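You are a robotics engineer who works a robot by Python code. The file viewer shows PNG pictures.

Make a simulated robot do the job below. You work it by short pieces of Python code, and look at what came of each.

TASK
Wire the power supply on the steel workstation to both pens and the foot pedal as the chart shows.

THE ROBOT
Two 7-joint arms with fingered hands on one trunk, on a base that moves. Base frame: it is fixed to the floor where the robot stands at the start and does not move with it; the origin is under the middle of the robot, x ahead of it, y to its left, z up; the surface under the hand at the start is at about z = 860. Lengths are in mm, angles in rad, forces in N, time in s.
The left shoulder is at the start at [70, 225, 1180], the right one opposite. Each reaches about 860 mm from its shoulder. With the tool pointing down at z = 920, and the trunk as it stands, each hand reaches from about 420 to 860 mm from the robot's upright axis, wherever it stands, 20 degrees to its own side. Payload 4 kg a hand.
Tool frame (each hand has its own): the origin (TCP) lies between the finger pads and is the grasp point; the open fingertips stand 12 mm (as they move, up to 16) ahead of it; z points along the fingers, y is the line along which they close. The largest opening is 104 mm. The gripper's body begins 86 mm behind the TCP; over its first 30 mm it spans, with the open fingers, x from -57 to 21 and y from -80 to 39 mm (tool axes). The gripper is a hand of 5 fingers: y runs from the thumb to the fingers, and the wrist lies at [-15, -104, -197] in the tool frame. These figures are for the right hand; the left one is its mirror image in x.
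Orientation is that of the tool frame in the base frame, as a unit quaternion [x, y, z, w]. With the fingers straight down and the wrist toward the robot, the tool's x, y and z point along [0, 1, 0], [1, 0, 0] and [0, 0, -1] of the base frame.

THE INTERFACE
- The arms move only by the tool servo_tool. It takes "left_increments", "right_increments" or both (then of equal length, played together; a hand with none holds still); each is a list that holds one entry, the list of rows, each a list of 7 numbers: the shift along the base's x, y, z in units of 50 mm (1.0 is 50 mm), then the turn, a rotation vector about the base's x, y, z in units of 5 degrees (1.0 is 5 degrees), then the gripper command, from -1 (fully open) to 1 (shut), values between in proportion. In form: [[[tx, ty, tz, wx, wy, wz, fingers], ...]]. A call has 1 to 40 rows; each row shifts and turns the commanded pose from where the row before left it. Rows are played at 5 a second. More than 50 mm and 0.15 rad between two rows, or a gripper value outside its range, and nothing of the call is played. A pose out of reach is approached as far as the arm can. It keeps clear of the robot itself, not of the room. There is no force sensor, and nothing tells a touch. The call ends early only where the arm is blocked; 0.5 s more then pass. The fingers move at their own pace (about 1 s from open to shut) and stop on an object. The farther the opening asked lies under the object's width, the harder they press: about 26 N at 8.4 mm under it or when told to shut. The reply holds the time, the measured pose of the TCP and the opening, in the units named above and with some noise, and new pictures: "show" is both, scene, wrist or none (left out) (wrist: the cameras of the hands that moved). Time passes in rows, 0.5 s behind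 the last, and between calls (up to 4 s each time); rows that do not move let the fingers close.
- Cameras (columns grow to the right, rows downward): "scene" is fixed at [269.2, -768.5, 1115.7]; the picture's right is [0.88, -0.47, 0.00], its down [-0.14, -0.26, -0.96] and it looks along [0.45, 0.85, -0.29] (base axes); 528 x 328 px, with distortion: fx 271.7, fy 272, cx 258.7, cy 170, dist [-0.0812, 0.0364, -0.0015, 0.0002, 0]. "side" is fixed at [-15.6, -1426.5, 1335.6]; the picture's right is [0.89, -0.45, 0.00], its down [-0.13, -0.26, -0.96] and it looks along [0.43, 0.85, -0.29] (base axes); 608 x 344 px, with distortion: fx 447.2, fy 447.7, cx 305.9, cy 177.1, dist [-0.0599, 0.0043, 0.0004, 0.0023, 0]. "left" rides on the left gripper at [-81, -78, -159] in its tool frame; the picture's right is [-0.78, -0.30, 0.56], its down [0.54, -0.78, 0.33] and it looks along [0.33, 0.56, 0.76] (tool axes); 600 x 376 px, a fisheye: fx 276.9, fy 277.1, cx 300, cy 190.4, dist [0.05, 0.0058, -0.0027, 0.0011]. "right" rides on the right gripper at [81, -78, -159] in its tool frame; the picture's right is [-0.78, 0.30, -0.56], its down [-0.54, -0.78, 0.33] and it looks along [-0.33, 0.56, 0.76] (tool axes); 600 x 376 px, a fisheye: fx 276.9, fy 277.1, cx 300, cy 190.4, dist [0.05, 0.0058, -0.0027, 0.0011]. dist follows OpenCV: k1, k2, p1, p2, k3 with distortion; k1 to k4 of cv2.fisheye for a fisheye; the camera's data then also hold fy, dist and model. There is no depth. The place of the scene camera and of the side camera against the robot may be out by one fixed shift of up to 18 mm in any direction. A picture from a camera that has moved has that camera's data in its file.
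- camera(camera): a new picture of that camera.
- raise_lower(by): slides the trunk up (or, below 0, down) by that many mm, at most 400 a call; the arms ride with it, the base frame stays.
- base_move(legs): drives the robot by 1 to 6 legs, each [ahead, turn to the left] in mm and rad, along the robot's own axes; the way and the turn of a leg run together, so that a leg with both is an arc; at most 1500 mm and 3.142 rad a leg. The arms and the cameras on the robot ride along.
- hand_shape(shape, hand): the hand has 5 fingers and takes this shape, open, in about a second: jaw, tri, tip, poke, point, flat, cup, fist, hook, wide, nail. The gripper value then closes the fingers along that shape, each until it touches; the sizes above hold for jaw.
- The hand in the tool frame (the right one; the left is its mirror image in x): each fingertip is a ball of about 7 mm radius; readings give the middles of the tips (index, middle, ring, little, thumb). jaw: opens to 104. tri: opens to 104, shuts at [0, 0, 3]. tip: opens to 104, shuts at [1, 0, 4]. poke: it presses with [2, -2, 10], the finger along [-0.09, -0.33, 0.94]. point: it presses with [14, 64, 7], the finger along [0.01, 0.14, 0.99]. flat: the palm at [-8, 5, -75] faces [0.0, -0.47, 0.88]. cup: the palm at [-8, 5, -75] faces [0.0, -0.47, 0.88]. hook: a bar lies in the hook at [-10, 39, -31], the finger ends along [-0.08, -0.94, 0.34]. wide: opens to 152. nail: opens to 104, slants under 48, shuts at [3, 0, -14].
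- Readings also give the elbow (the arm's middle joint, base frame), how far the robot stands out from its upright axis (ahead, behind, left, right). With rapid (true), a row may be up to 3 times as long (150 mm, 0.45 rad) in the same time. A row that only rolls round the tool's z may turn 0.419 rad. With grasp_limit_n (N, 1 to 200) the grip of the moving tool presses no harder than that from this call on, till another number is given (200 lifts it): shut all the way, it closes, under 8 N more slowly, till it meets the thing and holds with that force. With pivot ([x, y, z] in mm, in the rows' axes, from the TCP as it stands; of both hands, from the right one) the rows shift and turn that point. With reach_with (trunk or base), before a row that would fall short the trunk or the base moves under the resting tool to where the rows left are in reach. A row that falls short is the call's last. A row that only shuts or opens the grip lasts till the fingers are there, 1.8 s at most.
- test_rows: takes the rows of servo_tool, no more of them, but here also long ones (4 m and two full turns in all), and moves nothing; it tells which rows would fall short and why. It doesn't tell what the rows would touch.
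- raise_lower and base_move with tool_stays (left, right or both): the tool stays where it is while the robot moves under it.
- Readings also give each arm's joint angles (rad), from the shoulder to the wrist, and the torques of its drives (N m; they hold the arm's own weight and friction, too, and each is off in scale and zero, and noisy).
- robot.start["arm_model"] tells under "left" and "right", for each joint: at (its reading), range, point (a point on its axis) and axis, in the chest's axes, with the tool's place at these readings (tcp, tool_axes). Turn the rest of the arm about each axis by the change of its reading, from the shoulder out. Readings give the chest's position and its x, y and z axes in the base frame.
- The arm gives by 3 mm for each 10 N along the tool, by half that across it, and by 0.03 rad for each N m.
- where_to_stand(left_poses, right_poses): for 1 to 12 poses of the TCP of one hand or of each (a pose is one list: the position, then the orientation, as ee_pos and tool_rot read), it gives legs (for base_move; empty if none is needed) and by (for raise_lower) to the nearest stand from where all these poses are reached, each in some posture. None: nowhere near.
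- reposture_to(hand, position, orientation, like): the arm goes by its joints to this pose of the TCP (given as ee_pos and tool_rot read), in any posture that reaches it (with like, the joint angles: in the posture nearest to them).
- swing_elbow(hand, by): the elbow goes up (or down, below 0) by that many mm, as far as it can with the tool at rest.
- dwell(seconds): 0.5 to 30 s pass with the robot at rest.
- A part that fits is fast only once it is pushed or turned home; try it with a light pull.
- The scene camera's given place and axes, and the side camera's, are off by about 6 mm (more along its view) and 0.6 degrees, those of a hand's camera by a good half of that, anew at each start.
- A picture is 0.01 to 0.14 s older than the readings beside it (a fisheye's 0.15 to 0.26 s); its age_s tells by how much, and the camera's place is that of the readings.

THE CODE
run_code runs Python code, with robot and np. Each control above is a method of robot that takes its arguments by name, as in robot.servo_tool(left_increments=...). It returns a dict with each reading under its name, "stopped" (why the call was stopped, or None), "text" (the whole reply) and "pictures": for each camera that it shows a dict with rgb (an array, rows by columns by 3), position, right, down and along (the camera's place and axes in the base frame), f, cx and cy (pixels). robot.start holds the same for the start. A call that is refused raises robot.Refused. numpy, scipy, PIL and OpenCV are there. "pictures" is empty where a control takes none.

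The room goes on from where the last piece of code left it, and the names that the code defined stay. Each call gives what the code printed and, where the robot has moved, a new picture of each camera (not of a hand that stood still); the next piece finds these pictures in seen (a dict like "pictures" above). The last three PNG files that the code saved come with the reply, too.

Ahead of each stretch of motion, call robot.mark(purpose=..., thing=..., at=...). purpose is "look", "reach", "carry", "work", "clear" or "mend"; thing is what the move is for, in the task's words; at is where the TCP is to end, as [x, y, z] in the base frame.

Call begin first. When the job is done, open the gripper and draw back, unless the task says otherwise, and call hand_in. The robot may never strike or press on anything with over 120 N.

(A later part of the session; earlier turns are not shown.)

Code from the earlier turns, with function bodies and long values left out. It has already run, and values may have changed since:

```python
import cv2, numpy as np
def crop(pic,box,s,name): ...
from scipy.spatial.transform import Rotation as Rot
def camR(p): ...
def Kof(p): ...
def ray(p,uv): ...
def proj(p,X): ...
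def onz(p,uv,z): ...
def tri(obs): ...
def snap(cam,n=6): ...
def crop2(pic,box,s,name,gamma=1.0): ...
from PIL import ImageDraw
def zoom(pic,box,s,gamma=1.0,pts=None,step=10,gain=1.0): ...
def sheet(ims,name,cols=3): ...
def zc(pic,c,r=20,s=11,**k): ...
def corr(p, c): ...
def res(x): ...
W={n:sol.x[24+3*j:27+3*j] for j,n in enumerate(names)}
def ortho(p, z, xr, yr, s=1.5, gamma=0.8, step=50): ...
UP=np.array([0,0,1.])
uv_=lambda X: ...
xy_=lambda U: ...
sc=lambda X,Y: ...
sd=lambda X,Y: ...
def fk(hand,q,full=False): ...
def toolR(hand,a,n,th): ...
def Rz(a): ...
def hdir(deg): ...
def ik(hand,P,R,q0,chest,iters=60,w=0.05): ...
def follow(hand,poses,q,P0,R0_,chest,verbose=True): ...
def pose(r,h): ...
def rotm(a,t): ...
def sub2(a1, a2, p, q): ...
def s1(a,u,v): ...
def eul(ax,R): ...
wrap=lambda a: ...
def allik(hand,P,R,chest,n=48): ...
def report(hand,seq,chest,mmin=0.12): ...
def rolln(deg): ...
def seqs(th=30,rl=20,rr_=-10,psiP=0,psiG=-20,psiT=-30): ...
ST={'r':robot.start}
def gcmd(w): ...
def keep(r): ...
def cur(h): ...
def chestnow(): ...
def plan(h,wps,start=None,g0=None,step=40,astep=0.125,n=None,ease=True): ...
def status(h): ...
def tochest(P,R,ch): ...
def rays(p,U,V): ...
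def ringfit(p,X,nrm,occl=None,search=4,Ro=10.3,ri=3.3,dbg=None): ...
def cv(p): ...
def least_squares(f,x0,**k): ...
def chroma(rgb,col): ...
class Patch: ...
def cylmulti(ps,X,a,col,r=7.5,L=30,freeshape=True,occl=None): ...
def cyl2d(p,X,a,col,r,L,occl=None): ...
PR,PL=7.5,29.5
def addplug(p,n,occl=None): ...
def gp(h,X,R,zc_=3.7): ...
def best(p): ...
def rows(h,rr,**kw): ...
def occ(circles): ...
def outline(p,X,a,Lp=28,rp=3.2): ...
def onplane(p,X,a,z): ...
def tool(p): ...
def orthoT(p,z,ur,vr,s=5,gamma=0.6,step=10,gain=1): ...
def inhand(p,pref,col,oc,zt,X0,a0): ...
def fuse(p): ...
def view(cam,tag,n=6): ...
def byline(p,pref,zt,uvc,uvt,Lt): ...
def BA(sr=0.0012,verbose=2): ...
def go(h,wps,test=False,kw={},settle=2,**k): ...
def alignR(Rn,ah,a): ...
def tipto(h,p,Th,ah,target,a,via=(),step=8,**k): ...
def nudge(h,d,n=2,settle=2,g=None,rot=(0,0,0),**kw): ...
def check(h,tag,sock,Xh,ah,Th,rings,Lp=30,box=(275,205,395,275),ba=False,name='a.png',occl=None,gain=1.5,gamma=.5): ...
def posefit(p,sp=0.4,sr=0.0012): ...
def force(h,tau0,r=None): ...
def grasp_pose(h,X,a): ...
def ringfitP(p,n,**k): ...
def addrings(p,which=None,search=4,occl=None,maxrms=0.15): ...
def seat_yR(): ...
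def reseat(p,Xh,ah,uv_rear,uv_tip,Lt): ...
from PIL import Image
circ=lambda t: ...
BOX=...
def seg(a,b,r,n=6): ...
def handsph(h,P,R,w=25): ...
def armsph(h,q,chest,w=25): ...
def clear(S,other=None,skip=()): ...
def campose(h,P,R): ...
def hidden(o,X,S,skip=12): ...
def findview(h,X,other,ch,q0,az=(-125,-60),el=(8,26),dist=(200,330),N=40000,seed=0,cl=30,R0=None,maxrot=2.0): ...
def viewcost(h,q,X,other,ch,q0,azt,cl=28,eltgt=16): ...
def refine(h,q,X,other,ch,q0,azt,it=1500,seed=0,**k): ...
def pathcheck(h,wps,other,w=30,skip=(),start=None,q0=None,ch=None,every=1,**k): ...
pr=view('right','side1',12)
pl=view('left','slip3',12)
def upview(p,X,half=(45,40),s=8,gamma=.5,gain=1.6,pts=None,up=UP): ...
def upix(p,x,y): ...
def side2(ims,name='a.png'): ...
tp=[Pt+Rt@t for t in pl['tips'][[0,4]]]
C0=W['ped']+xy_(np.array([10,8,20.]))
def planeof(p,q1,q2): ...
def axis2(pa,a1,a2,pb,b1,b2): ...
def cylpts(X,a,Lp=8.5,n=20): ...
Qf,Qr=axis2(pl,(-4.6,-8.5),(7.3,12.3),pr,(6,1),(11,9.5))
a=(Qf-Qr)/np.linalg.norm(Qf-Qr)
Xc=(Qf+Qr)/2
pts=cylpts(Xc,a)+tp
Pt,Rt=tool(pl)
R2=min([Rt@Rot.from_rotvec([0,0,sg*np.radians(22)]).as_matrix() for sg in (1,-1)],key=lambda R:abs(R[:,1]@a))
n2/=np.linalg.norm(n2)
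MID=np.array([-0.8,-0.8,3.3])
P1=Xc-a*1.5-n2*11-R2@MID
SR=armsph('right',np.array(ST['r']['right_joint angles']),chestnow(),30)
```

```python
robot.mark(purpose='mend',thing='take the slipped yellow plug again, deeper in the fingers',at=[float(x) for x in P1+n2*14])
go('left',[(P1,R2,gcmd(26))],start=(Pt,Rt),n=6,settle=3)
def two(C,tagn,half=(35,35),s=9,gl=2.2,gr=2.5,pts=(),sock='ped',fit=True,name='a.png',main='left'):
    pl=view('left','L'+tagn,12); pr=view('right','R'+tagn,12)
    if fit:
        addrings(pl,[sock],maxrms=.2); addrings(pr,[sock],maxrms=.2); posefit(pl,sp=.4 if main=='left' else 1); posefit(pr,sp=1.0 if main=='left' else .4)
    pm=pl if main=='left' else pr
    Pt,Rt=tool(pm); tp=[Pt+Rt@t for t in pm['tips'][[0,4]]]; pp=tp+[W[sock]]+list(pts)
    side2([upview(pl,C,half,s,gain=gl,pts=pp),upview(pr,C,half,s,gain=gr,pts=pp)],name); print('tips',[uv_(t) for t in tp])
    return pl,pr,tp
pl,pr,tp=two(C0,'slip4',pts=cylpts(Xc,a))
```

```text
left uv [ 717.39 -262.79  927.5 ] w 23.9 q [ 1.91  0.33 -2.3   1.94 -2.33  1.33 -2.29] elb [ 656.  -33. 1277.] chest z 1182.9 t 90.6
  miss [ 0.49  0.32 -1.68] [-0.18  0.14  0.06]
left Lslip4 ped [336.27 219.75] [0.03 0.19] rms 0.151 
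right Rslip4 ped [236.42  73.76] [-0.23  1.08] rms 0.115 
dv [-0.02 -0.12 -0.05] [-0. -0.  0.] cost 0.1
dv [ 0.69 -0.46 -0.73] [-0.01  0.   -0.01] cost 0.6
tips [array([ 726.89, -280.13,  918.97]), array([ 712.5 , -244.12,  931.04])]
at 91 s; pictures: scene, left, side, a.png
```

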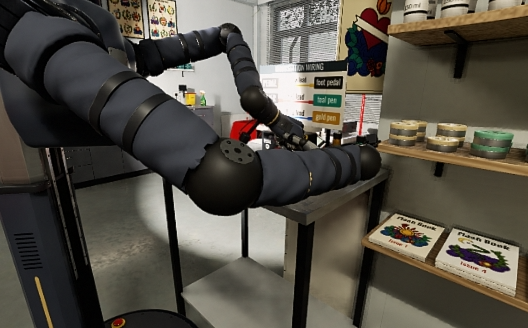

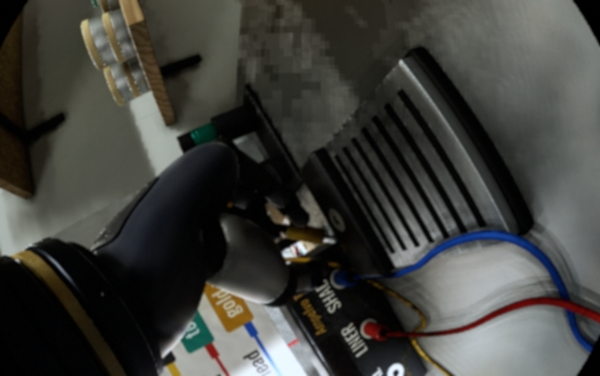

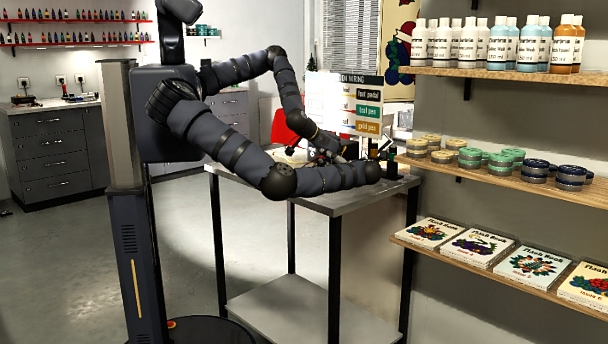

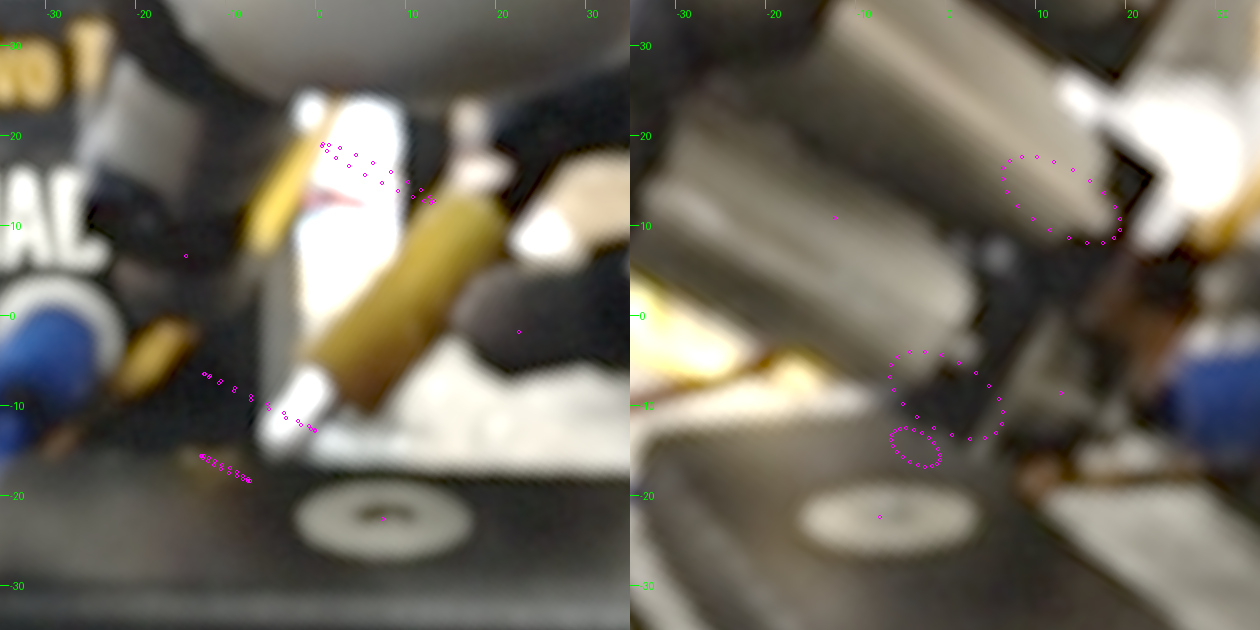

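```python
C1=W['ped']+xy_(np.array([25,0,20.]))
side2([upview(pl,C1,(28,30),12,gain=1.3,gamma=.5,pts=tp),upview(pr,C1,(28,30),12,gain=4,gamma=.6,pts=tp)])
upview(pr,C1+xy_(np.array([15,0,10.])),(70,60),8,gain=1.8,pts=tp).save('b.png')
```

```text
at 91 s; pictures: a.png, b.png
```

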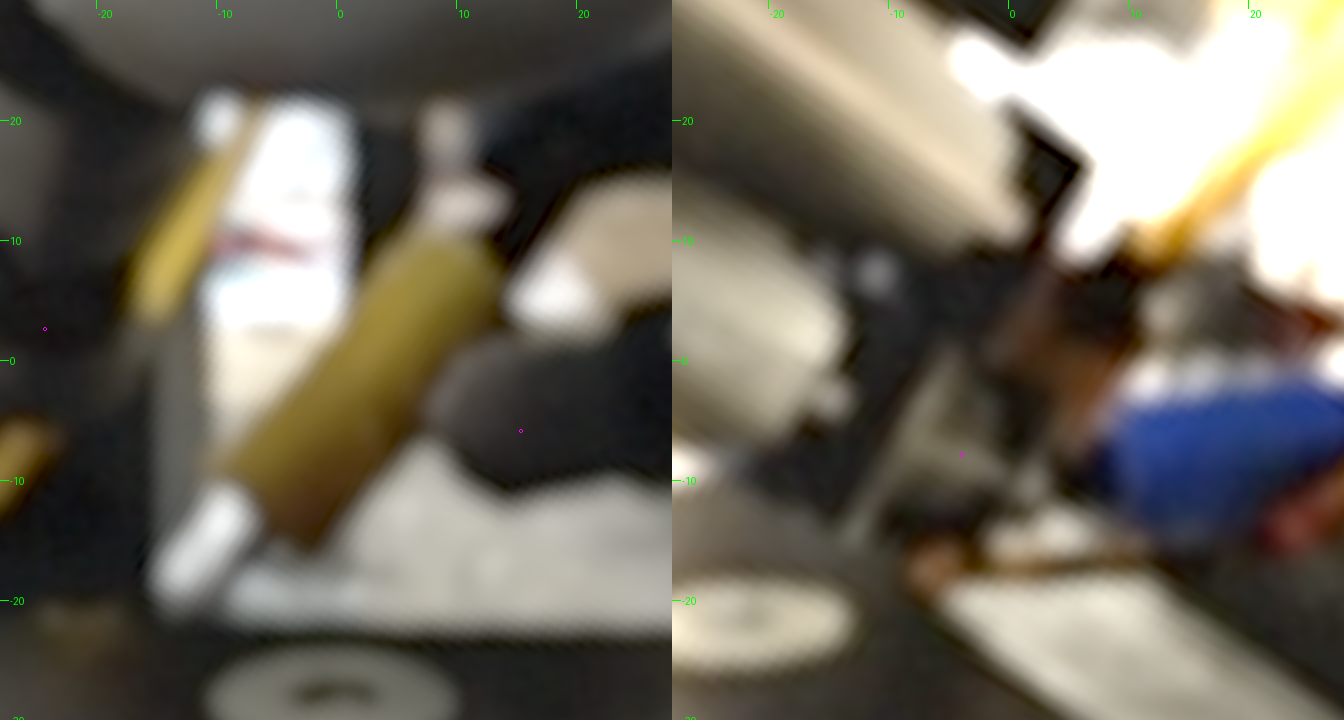

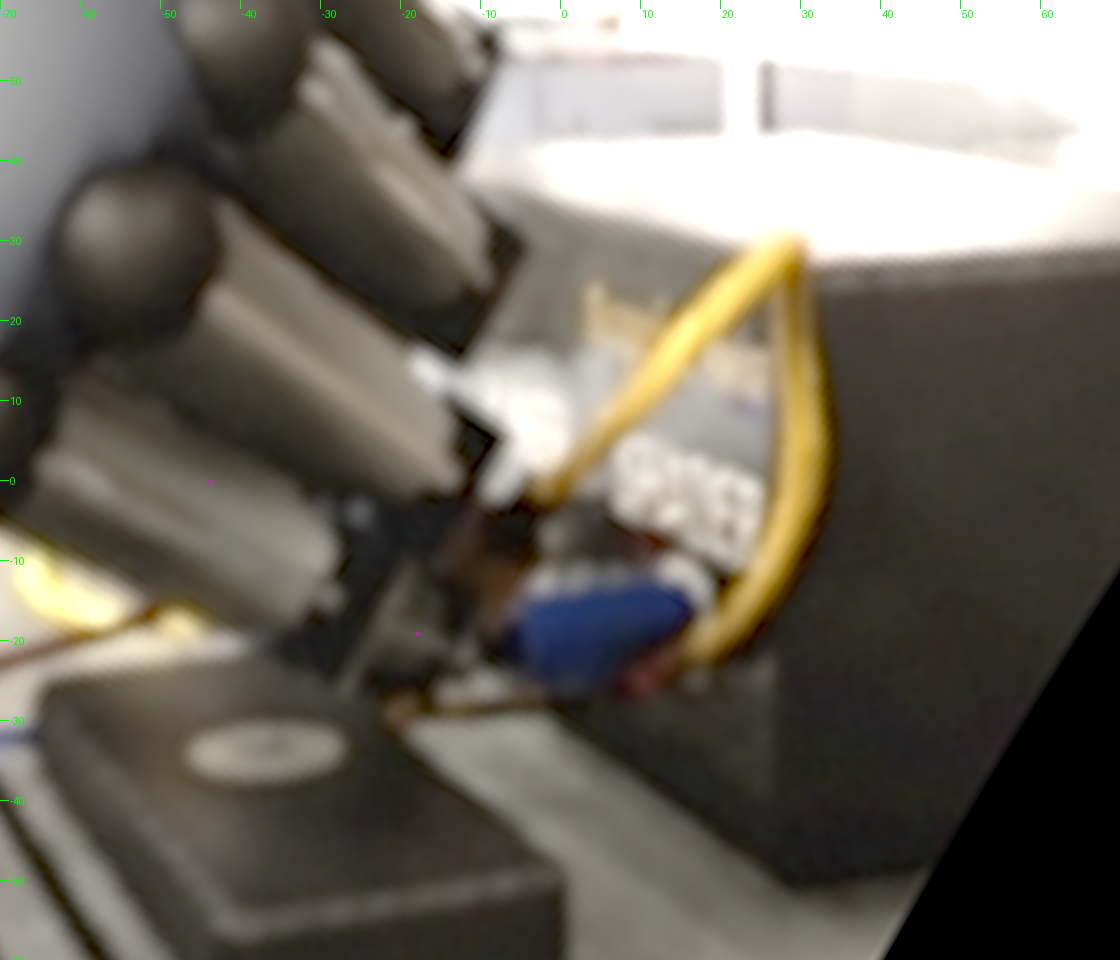

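```python
upview(pl,C1,(28,30),2); upview(pr,C1,(28,30),2)
Qf,Qr=axis2(pl,(-8,-11.3),(8.5,10.3),pr,(10,8),(-2,-4.5)); a=(Qf-Qr)/np.linalg.norm(Qf-Qr); Xc=(Qf+Qr)/2
Pt,Rt=tool(pl)
print(uv_(Qf),uv_(Qr),np.linalg.norm(Qf-Qr),uv_(a),'centre',uv_(Xc),'tip',uv_(Xc+a*23.25))
print('tips',[uv_(t) for t in tp],[(np.linalg.norm(np.cross(t-Xc,a)).round(1),((t-Xc)@a).round(1)) for t in tp])
print('in tool',(Xc-Pt)@Rt,a@Rt)
pts=cylpts(Xc,a)+tp
side2([upview(pl,C1,(28,30),12,gain=1.3,pts=pts),upview(pr,C1,(28,30),12,gain=4,gamma=.6,pts=pts)])
```

```text
[ 732.95 -257.24  911.44] [ 743.19 -273.74  931.26] 27.75855804032611 [-0.37  0.59 -0.71] centre [ 738.07 -265.49  921.35] tip [ 729.49 -251.66  904.74]
tips [array([ 726.89, -280.13,  918.97]), array([ 712.5 , -244.12,  931.04])] [(np.float64(18.3), np.float64(-2.9)), (np.float64(31.2), np.float64(15.2))]
in tool [ 8.08 10.7  16.94] [-0.77 -0.47  0.43]
at 91 s; pictures: a.png
```

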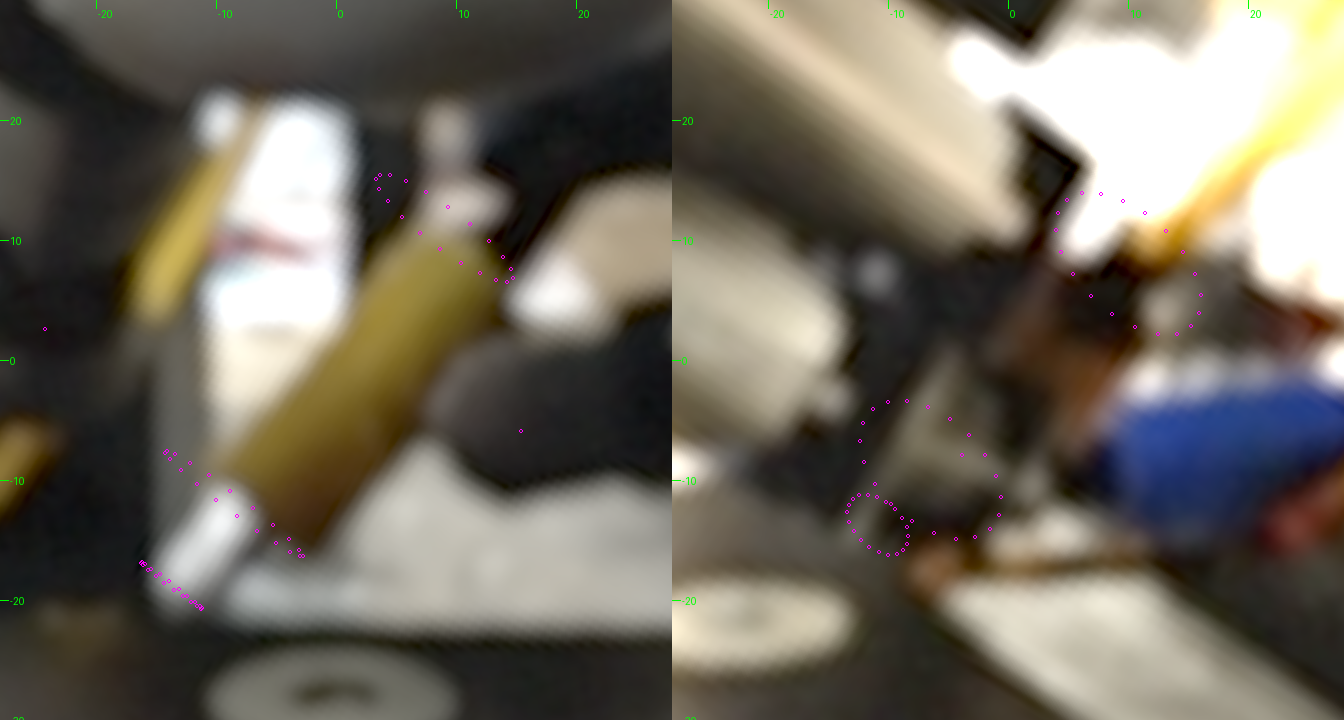

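```python
nudge('left',[13,13,1.5],n=4,settle=3)
C1=W['ped']+xy_(np.array([36,12,22.]))
pl,pr,tp=two(C1,'slip5',half=(36,36),gl=1.6,gr=3)
```

```text
left uv [ 728.34 -248.77  929.3 ] w 23.9 q [ 1.88  0.41 -2.27  1.96 -2.38  1.35 -2.34] elb [ 661.  -11. 1266.] chest z 1183.0 t 92.1
left Lslip5 ped [334.2  196.33] [ 0.51 -0.16] rms 0.164 
right Rslip5 ped [236.57  73.24] [-0.12  0.56] rms 0.137 
dv [ 0.13 -0.08  0.3 ] [-0. -0.  0.] cost 0.4
dv [ 0.36 -0.24 -0.38] [-0.01  0.   -0.01] cost 0.2
tips [array([ 737.73, -265.8 ,  921.69]), array([ 723.34, -229.78,  933.72])]
at 92 s; pictures: scene, left, side, a.png
```

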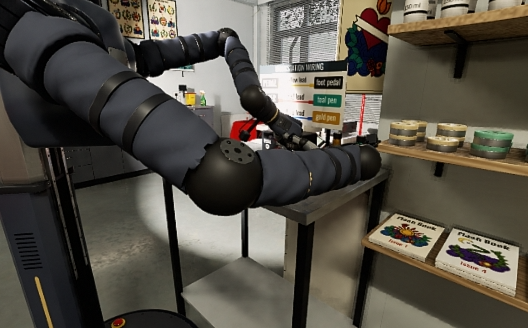

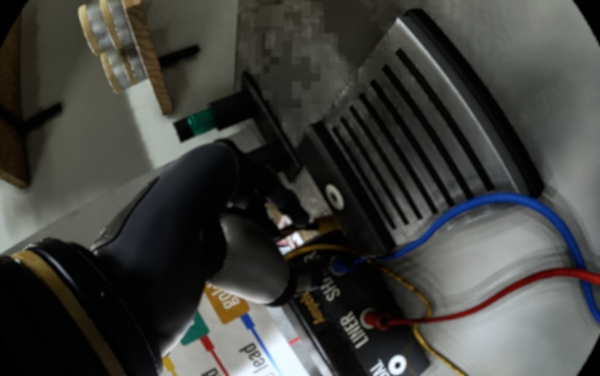

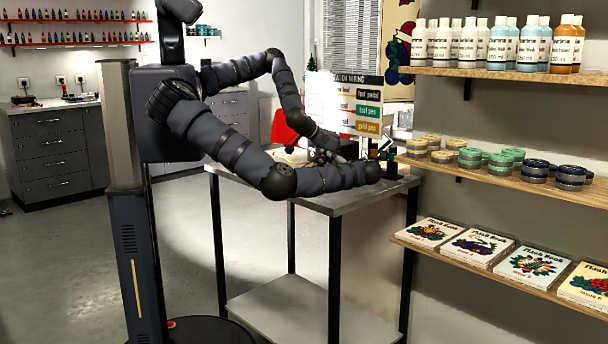

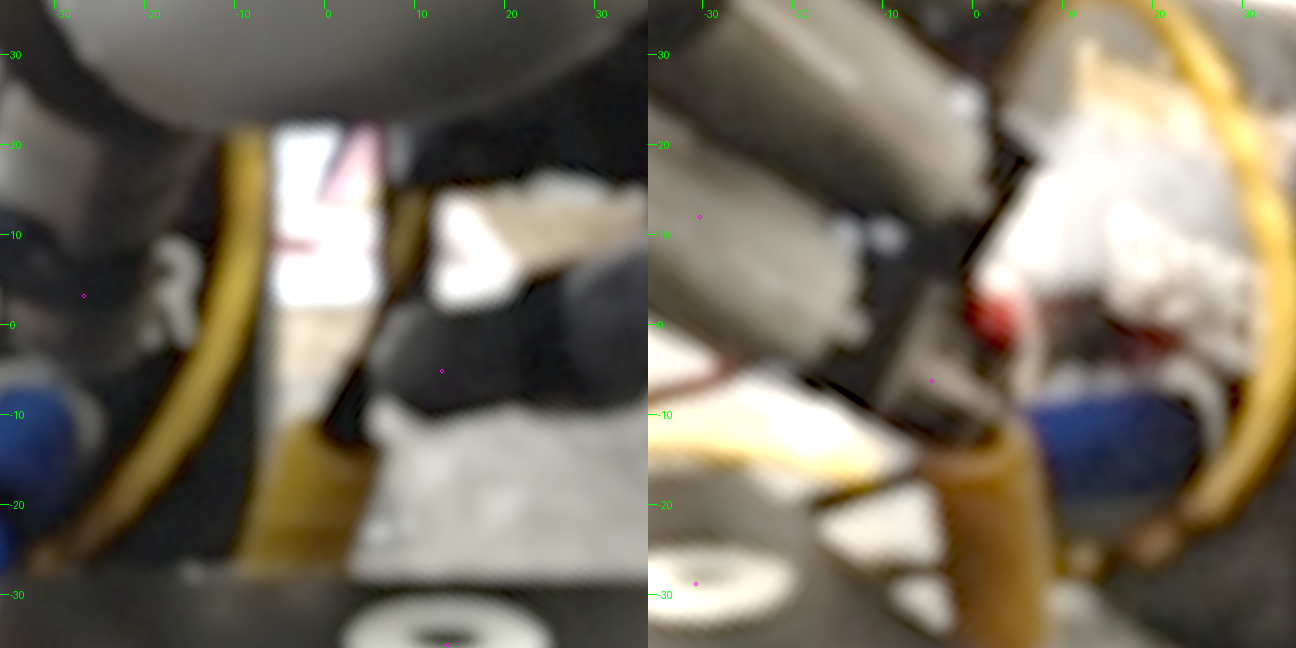

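```python
C1=W['ped']+xy_(np.array([36,12,5.]))
side2([upview(pl,C1,(30,55),9,gain=2.2,pts=tp),upview(pr,C1,(45,55),9,gain=2.5,gamma=.6,pts=tp)])
print(uv_(pl['uvw'][1]),uv_(pr['uvw'][1]))
```

```text
[ 0. -1.  0.] [ 0.93 -0.38  0.  ]
at 92 s; pictures: a.png
```

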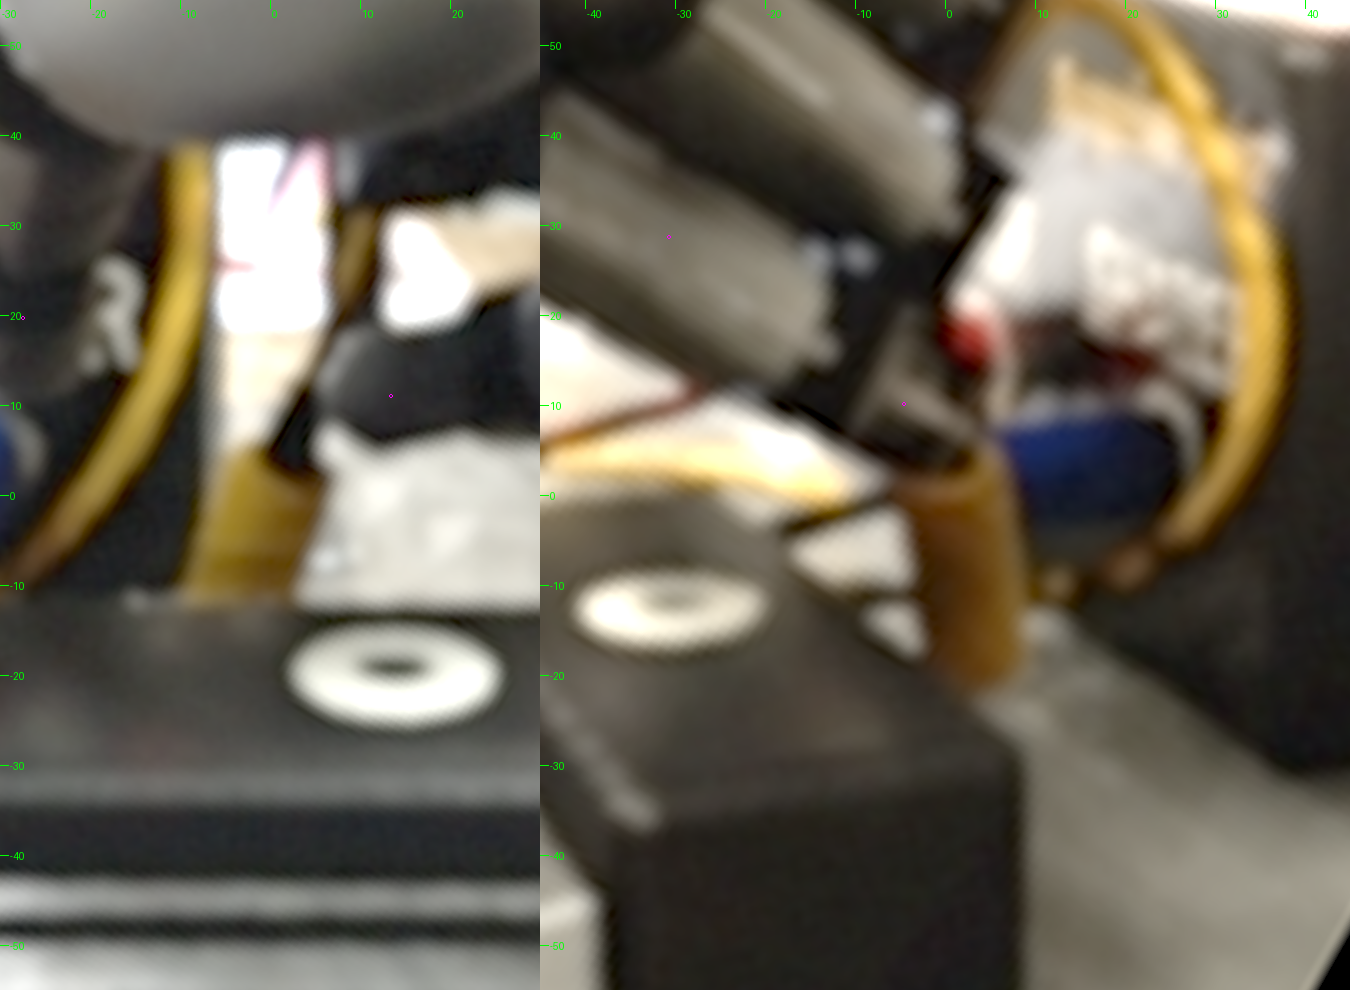

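```python
nudge('left',[12,2,7],n=4,settle=3)
C1=W['ped']+xy_(np.array([40,12,15.]))
pl,pr,tp=two(C1,'slip6',half=(36,50),gl=2,gr=2.5)
```

```text
left uv [ 742.41 -246.47  937.  ] w 23.9 q [ 1.9   0.44 -2.27  1.95 -2.38  1.32 -2.38] elb [ 664.   -2. 1270.] chest z 1183.0 t 93.8
left Lslip6 ped [347.73 183.53] [-0.63  2.9 ] rms 0.073 
right Rslip6 ped [236.09  72.93] [-0.57  0.23] rms 0.056 
dv [-0.68 -1.28 -1.03] [-0.01 -0.01  0.01] cost 10.5
dv [-0.17 -0.15 -0.56] [-0.01  0.01 -0.  ] cost 0.2
tips [array([ 751.19, -263.67,  928.26]), array([ 736.72, -227.68,  940.32])]
at 94 s; pictures: scene, left, side, a.png
```

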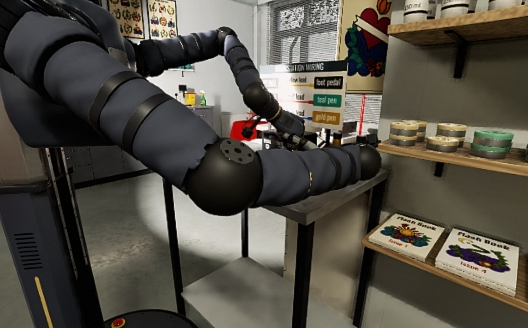

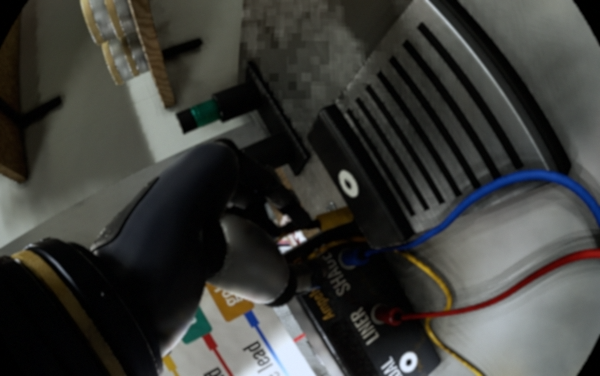

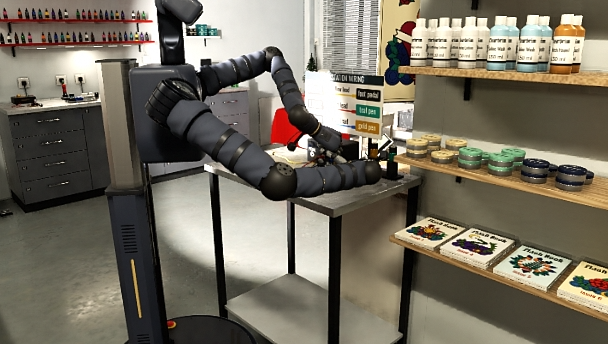

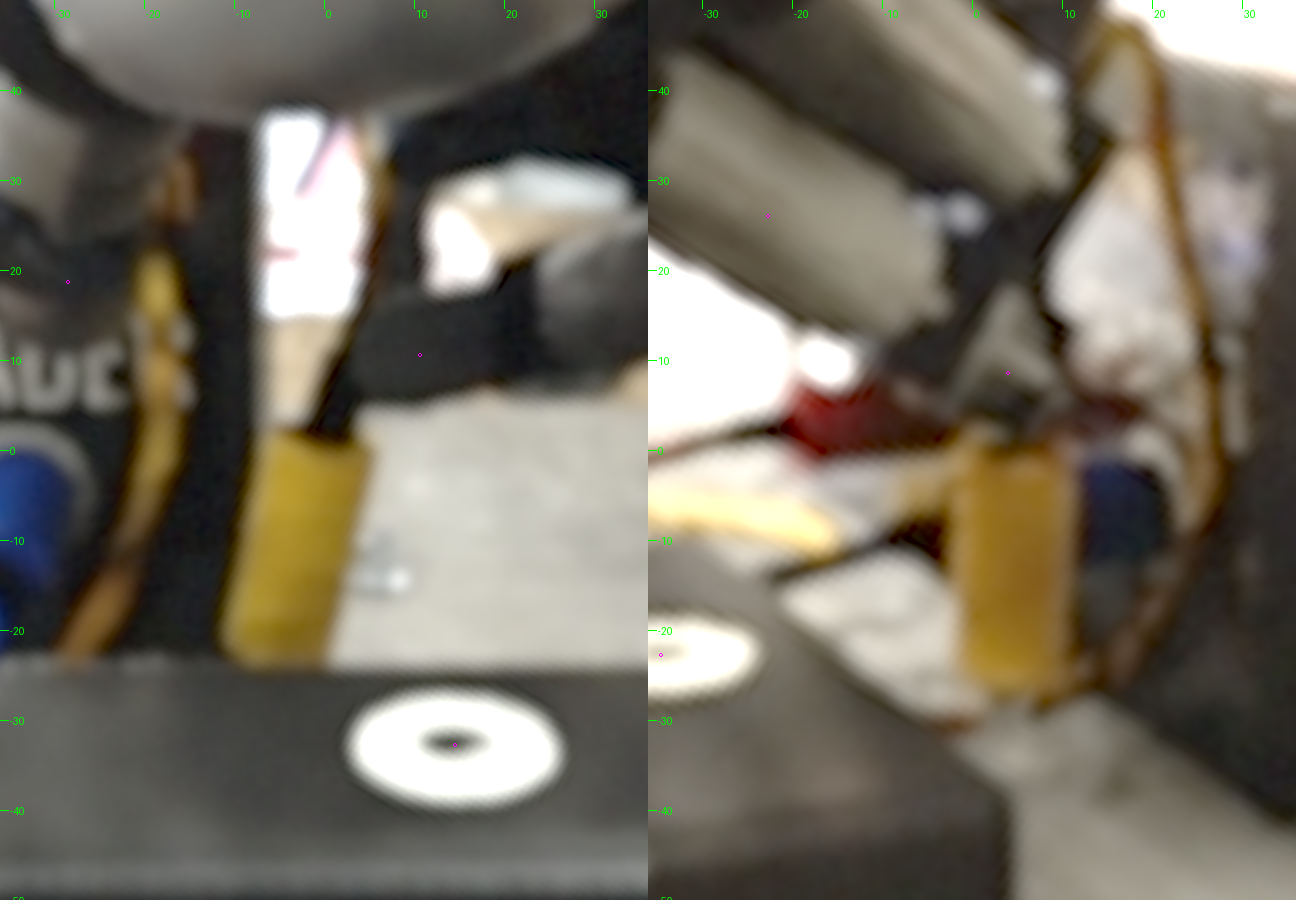

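```python
nudge('left',[20,-24,0],n=4,settle=3)
C1=W['ped']+xy_(np.array([52,-8,10.]))
pl,pr,tp=two(C1,'slip7',half=(40,55),s=8,gl=2,gr=2.5,fit=False)
```

```text
left uv [ 762.47 -269.91  935.8 ] w 23.9 q [ 1.88  0.4  -2.26  1.82 -2.35  1.26 -2.44] elb [ 660.  -16. 1264.] chest z 1183.0 t 95.3
tips [array([ 771.77, -286.42,  928.02]), array([ 757.33, -250.43,  940.07])]
at 95 s; pictures: scene, left, side, a.png
```

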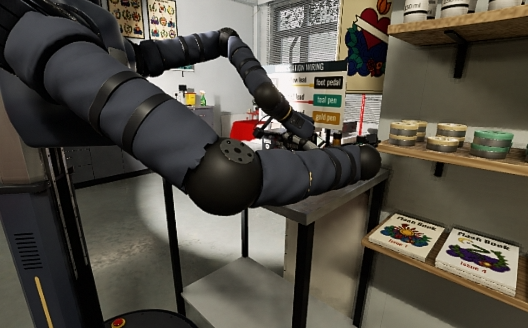

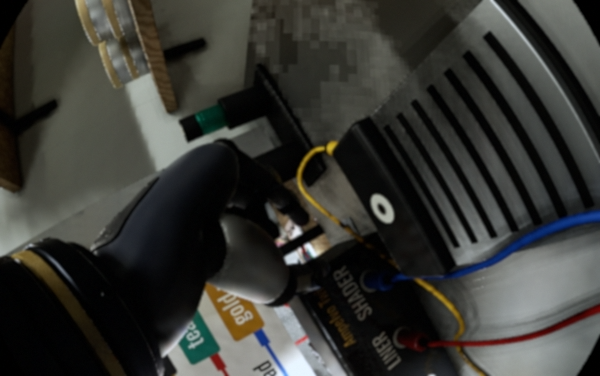

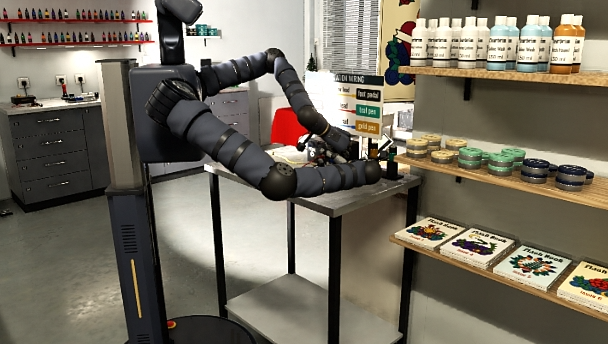

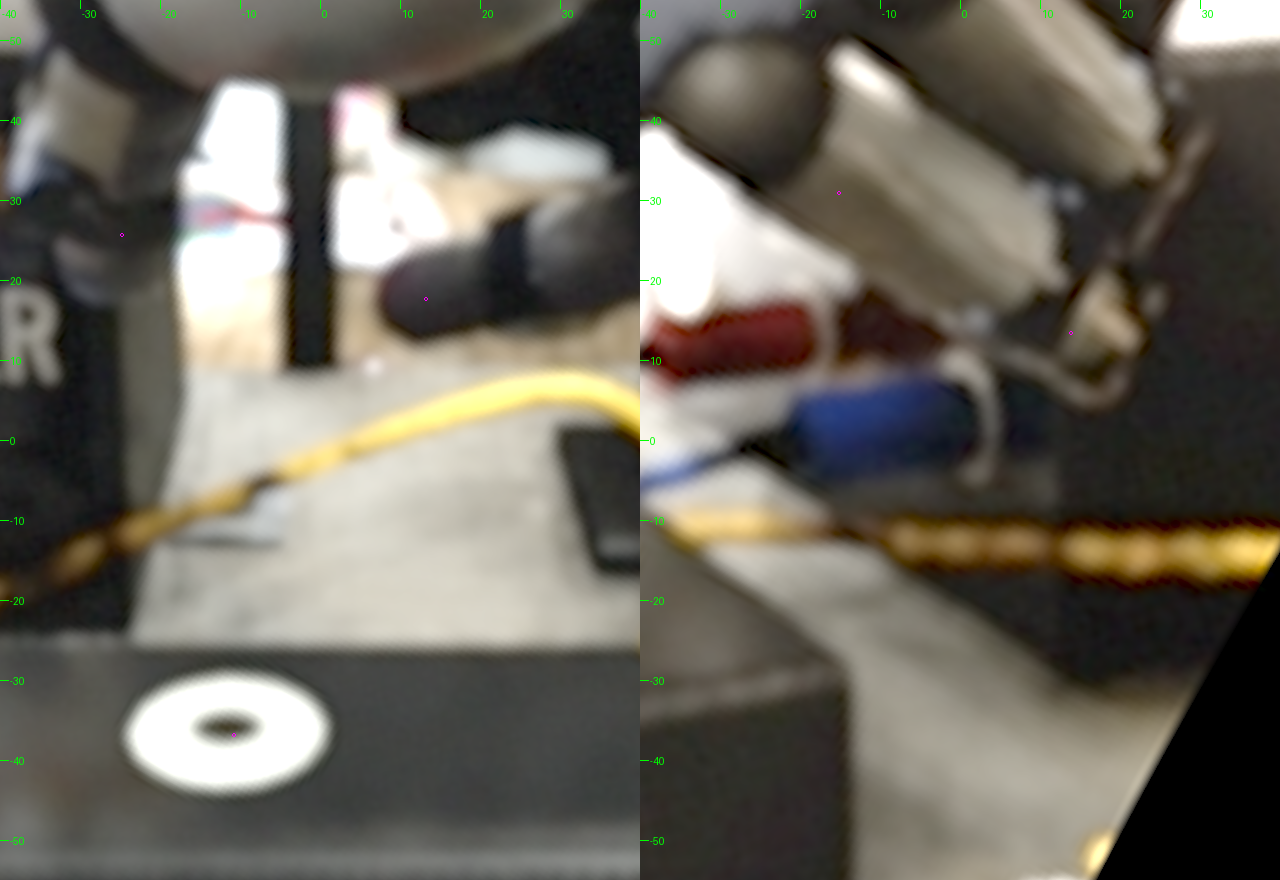

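```python
zoom(pl,(270,110,420,290),6,.55,gain=1.5).save('a.png')
zoom(pr,(150,0,330,110),7,.55,gain=1.5).save('b.png')
for uv in [(332,147),(336,145),(326,149)]:
    print(uv,[uv_(onz(cv(pl),uv,z)).round() for z in (867,875,885)])
```

```text
(332, 147) [array([ 785., -327.,  867.]), array([ 771., -324.,  875.]), array([ 754., -319.,  885.])]
(336, 145) [array([ 778., -325.,  867.]), array([ 764., -322.,  875.]), array([ 748., -318.,  885.])]
(326, 149) [array([ 797., -331.,  867.]), array([ 782., -327.,  875.]), array([ 764., -322.,  885.])]
at 95 s; pictures: a.png, b.png
```

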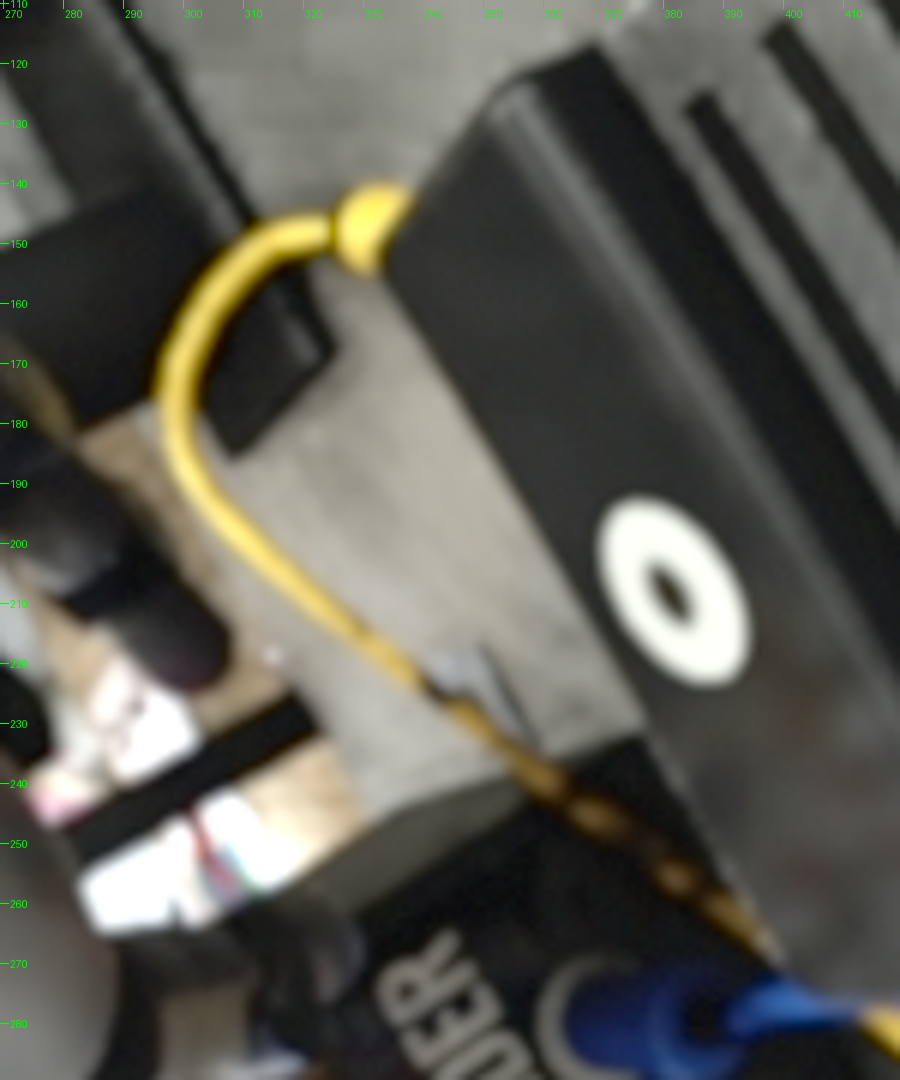

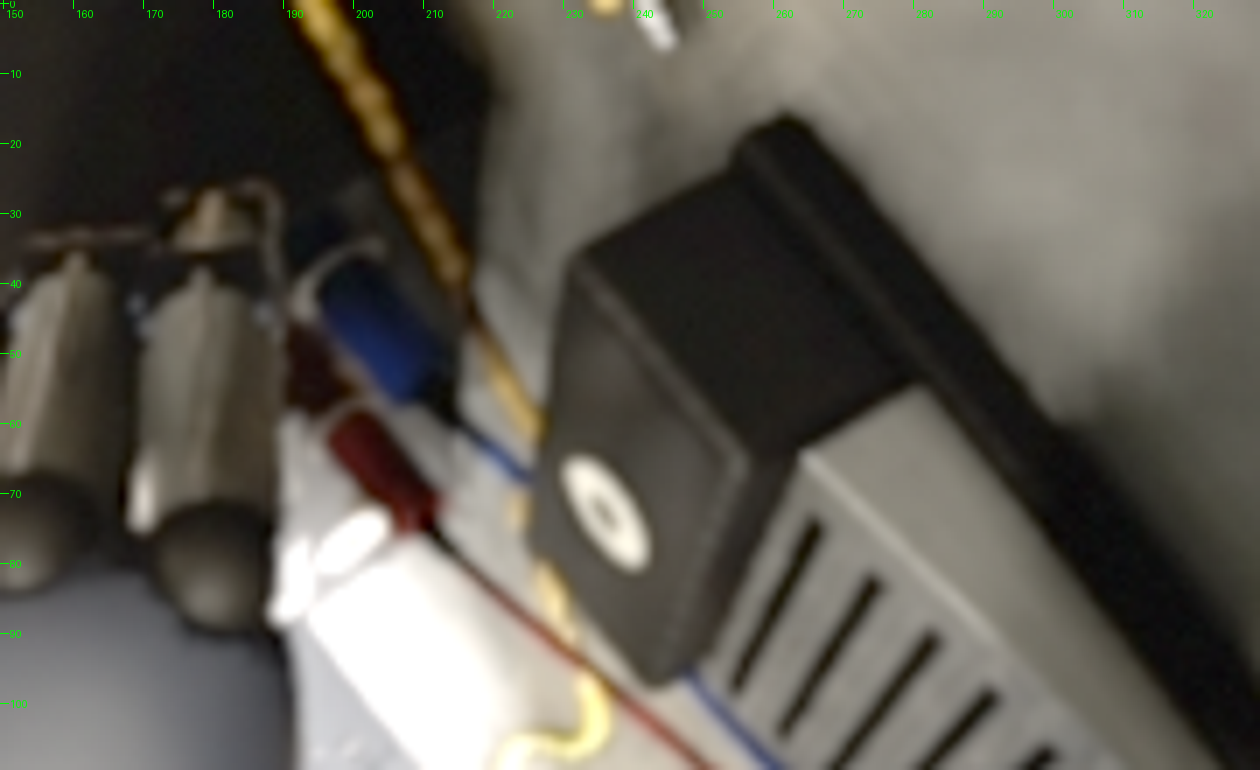

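```python
addrings(pl,['ped'],maxrms=.2); addrings(pr,['ped'],maxrms=.2); posefit(pl); posefit(pr,sp=1)
pcl,pcr=cv(pl),cv(pr)
for z in (861,863,866.6):
    T=onz(pcr,(245.3,6),z); print('tip',z,uv_(T))
    o,d=ray(pcl,(329.5,147.5)); b=d@(o-T); c=(o-T)@(o-T)-38**2; D=b*b-c
    if D>0:
        for s in (-b-np.sqrt(D),-b+np.sqrt(D)): Q=o+d*s; print('   rear',uv_(Q),'a',uv_((T-Q)/38),'in right',proj(pcr,Q),'front in right',proj(pcr,T+(Q-T)*8.5/38))
    else: print('   dist',np.linalg.norm(np.cross(o-T,d)))
ps=snap('scene',12); pd=snap('side',12); ps['cam']='scene'; pd['cam']='side'
Cq=xy_(np.array([765,-322,875.]))
side2([upview(ps,Cq,(80,60),4,gain=1.3,pts=[Cq]),upview(pd,Cq,(80,60),4,gain=1.3,pts=[Cq])])
zoom(pl,(305,125,355,170),20,.6,gain=1.2).save('b.png')
zoom(pr,(215,0,275,30),20,.6,gain=1.4).save('c.png')
```

```text
left Lslip7 ped [381.42 208.5 ] [-0.29  1.68] rms 0.093 
right Rslip7 ped [236.11  72.82] [-0.53  0.11] rms 0.058 
dv [-0.28 -0.67 -0.52] [-0.01 -0.01  0.02] cost 2.7
dv [-0.24 -0.09 -0.47] [-0.01  0.01  0.  ] cost 0.2
tip 861 [ 758.6  -298.57  861.  ]
   rear [ 746.28 -318.62  890.84] a [ 0.32  0.53 -0.79] in right [230.18  15.6 ] front in right [242.19   7.94]
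   rear [ 781.   -327.52  871.18] a [-0.59  0.76 -0.27] in right [227.35 -23.26] front in right [241.52  -0.23]
tip 863 [ 756.74 -302.09  863.  ]
   rear [ 740.73 -317.19  893.98] a [ 0.42  0.4  -0.82] in right [230.71  22.14] front in right [242.27   9.29]
   rear [ 783.54 -328.17  869.74] a [-0.71  0.69 -0.18] in right [227.18 -25.95] front in right [241.43  -0.89]
tip 866.6 [ 753.38 -308.44  866.6 ]
   rear [ 733.36 -315.3   898.16] a [ 0.53  0.18 -0.83] in right [231.46  30.95] front in right [242.36  11.18]
   rear [ 785.48 -328.67  868.64] a [-0.84  0.53 -0.05] in right [227.05 -28.  ] front in right [241.31  -1.51]
at 95 s; pictures: a.png, b.png, c.png
```

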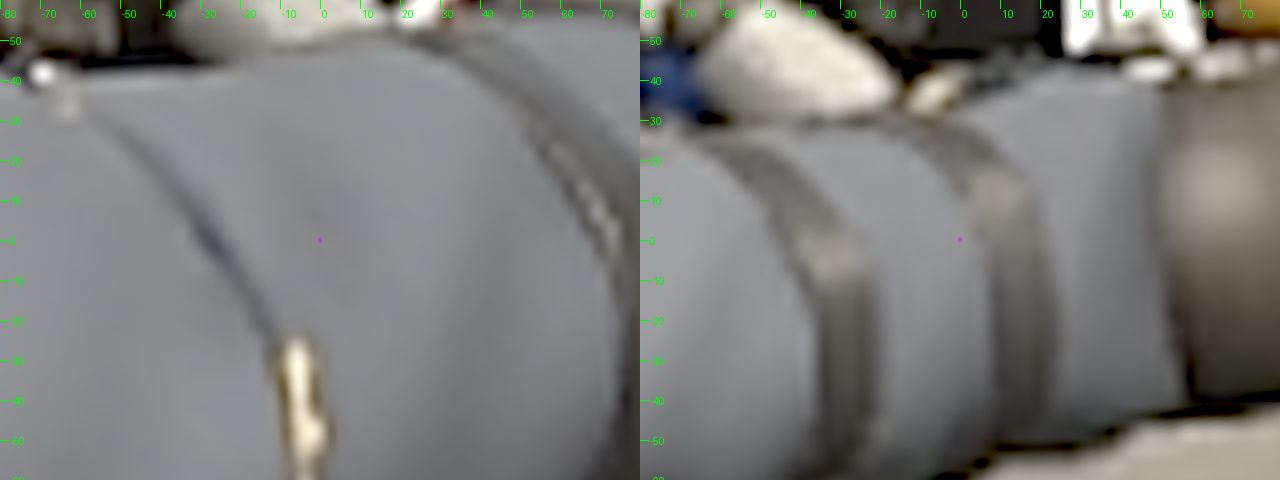

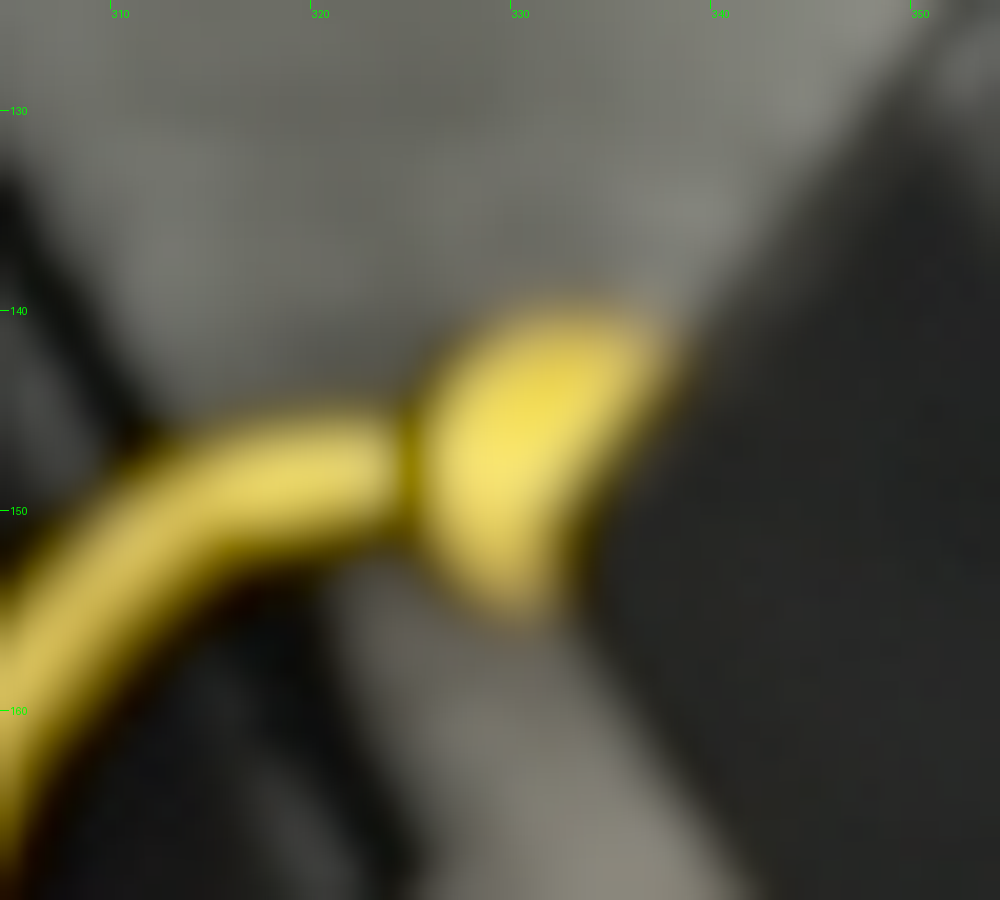

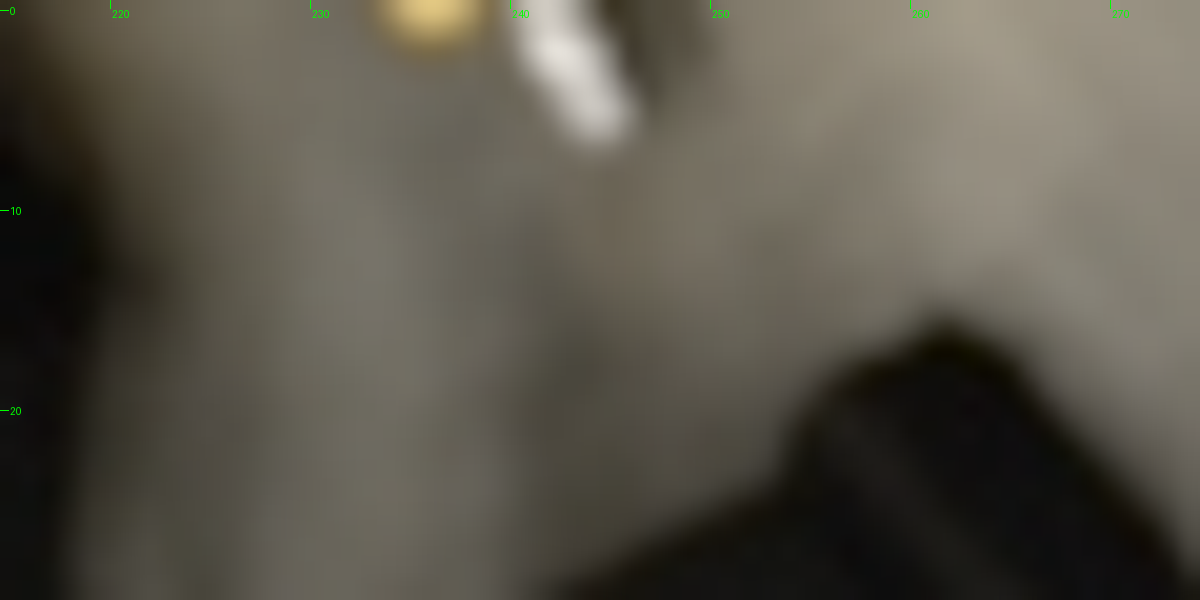

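```python
from scipy.optimize import minimize_scalar
# straight part of the cord: plane from the right view, rays from the left view
o1,d1=ray(pcr,(195,0)); _,d2=ray(pcr,(226,58)); nn=np.cross(d1,d2); nn/=np.linalg.norm(nn)
for uv in [(300,185),(312,203),(335,219),(362,241),(390,262)]:
    o,d=ray(pcl,uv); Q=o+d*((o1-o)@nn)/(d@nn); print(uv,uv_(Q).round(),proj(pcr,Q).round())
Xy=xy_(np.array([773,-320,866.6])); ch=chestnow(); SR=armsph('right',np.array(ST['r']['right_joint angles']),ch,30)
for hd in (150,165):
  for t in (-10,-20):
    R=toolR('left',hdir(hd),-UP,t); P=Xy-R@np.array([0,-1.5,3.7]); P[2]=872.3
    report('left',[(f'{hd}/{t}',P,R)],ch); H=handsph('left',P,R,26)
    print('   ',[(k,int(clear(H,None,[j for j in BOX if j!=k])[0])) for k in ('pedal','psu','pens')])
```

```text
(300, 185) [ 811. -315.  901.] [183. -22.]
(312, 203) [ 832. -297.  892.] [181. -26.]
(335, 219) [ 810. -272.  889.] [195.   0.]
(362, 241) [ 796. -244.  883.] [206.  20.]
(390, 262) [ 778. -219.  879.] [216.  39.]
l 150/-10 | -1 m1.01 [ 1.3  0.6 -1.4  1.2  1.8 -1.  -1.1] z962-1203 | +1 m1.03 [ 1.3  0.6 -1.5  1.2 -1.2  0.9  2. ] z962-1220
    [('pedal', 27), ('psu', 24), ('pens', 25)]
l 150/-20 | -1 m1.12 [ 1.2  0.7 -1.4  1.4  1.7 -0.8 -1.1] z962-1234 | +1 m0.97 [ 1.3  0.7 -1.6  1.4 -1.3  0.7  2. ] z962-1234
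    [('pedal', 20), ('psu', 21), ('pens', 42)]
l 165/-10 | -1 m1.08 [ 1.3  0.7 -1.4  1.4  1.6 -0.9 -0.7] z967-1235 | +1 m0.68 [ 0.9  0.5 -0.7  1.4 -2.   1.3  2.3] z969-1235
    [('pedal', 34), ('psu', 25), ('pens', 24)]
l 165/-20 | -1 m1.01 [ 1.   0.7 -1.1  1.5  1.2 -0.9 -0.7] z967-1246 | +1 m0.66 [ 0.7  0.4 -0.5  1.5 -2.2  1.2  2.3] z967-1246
    [('pedal', 27), ('psu', 30), ('pens', 40)]
at 95 s; pictures: none, as the robot has not moved
```

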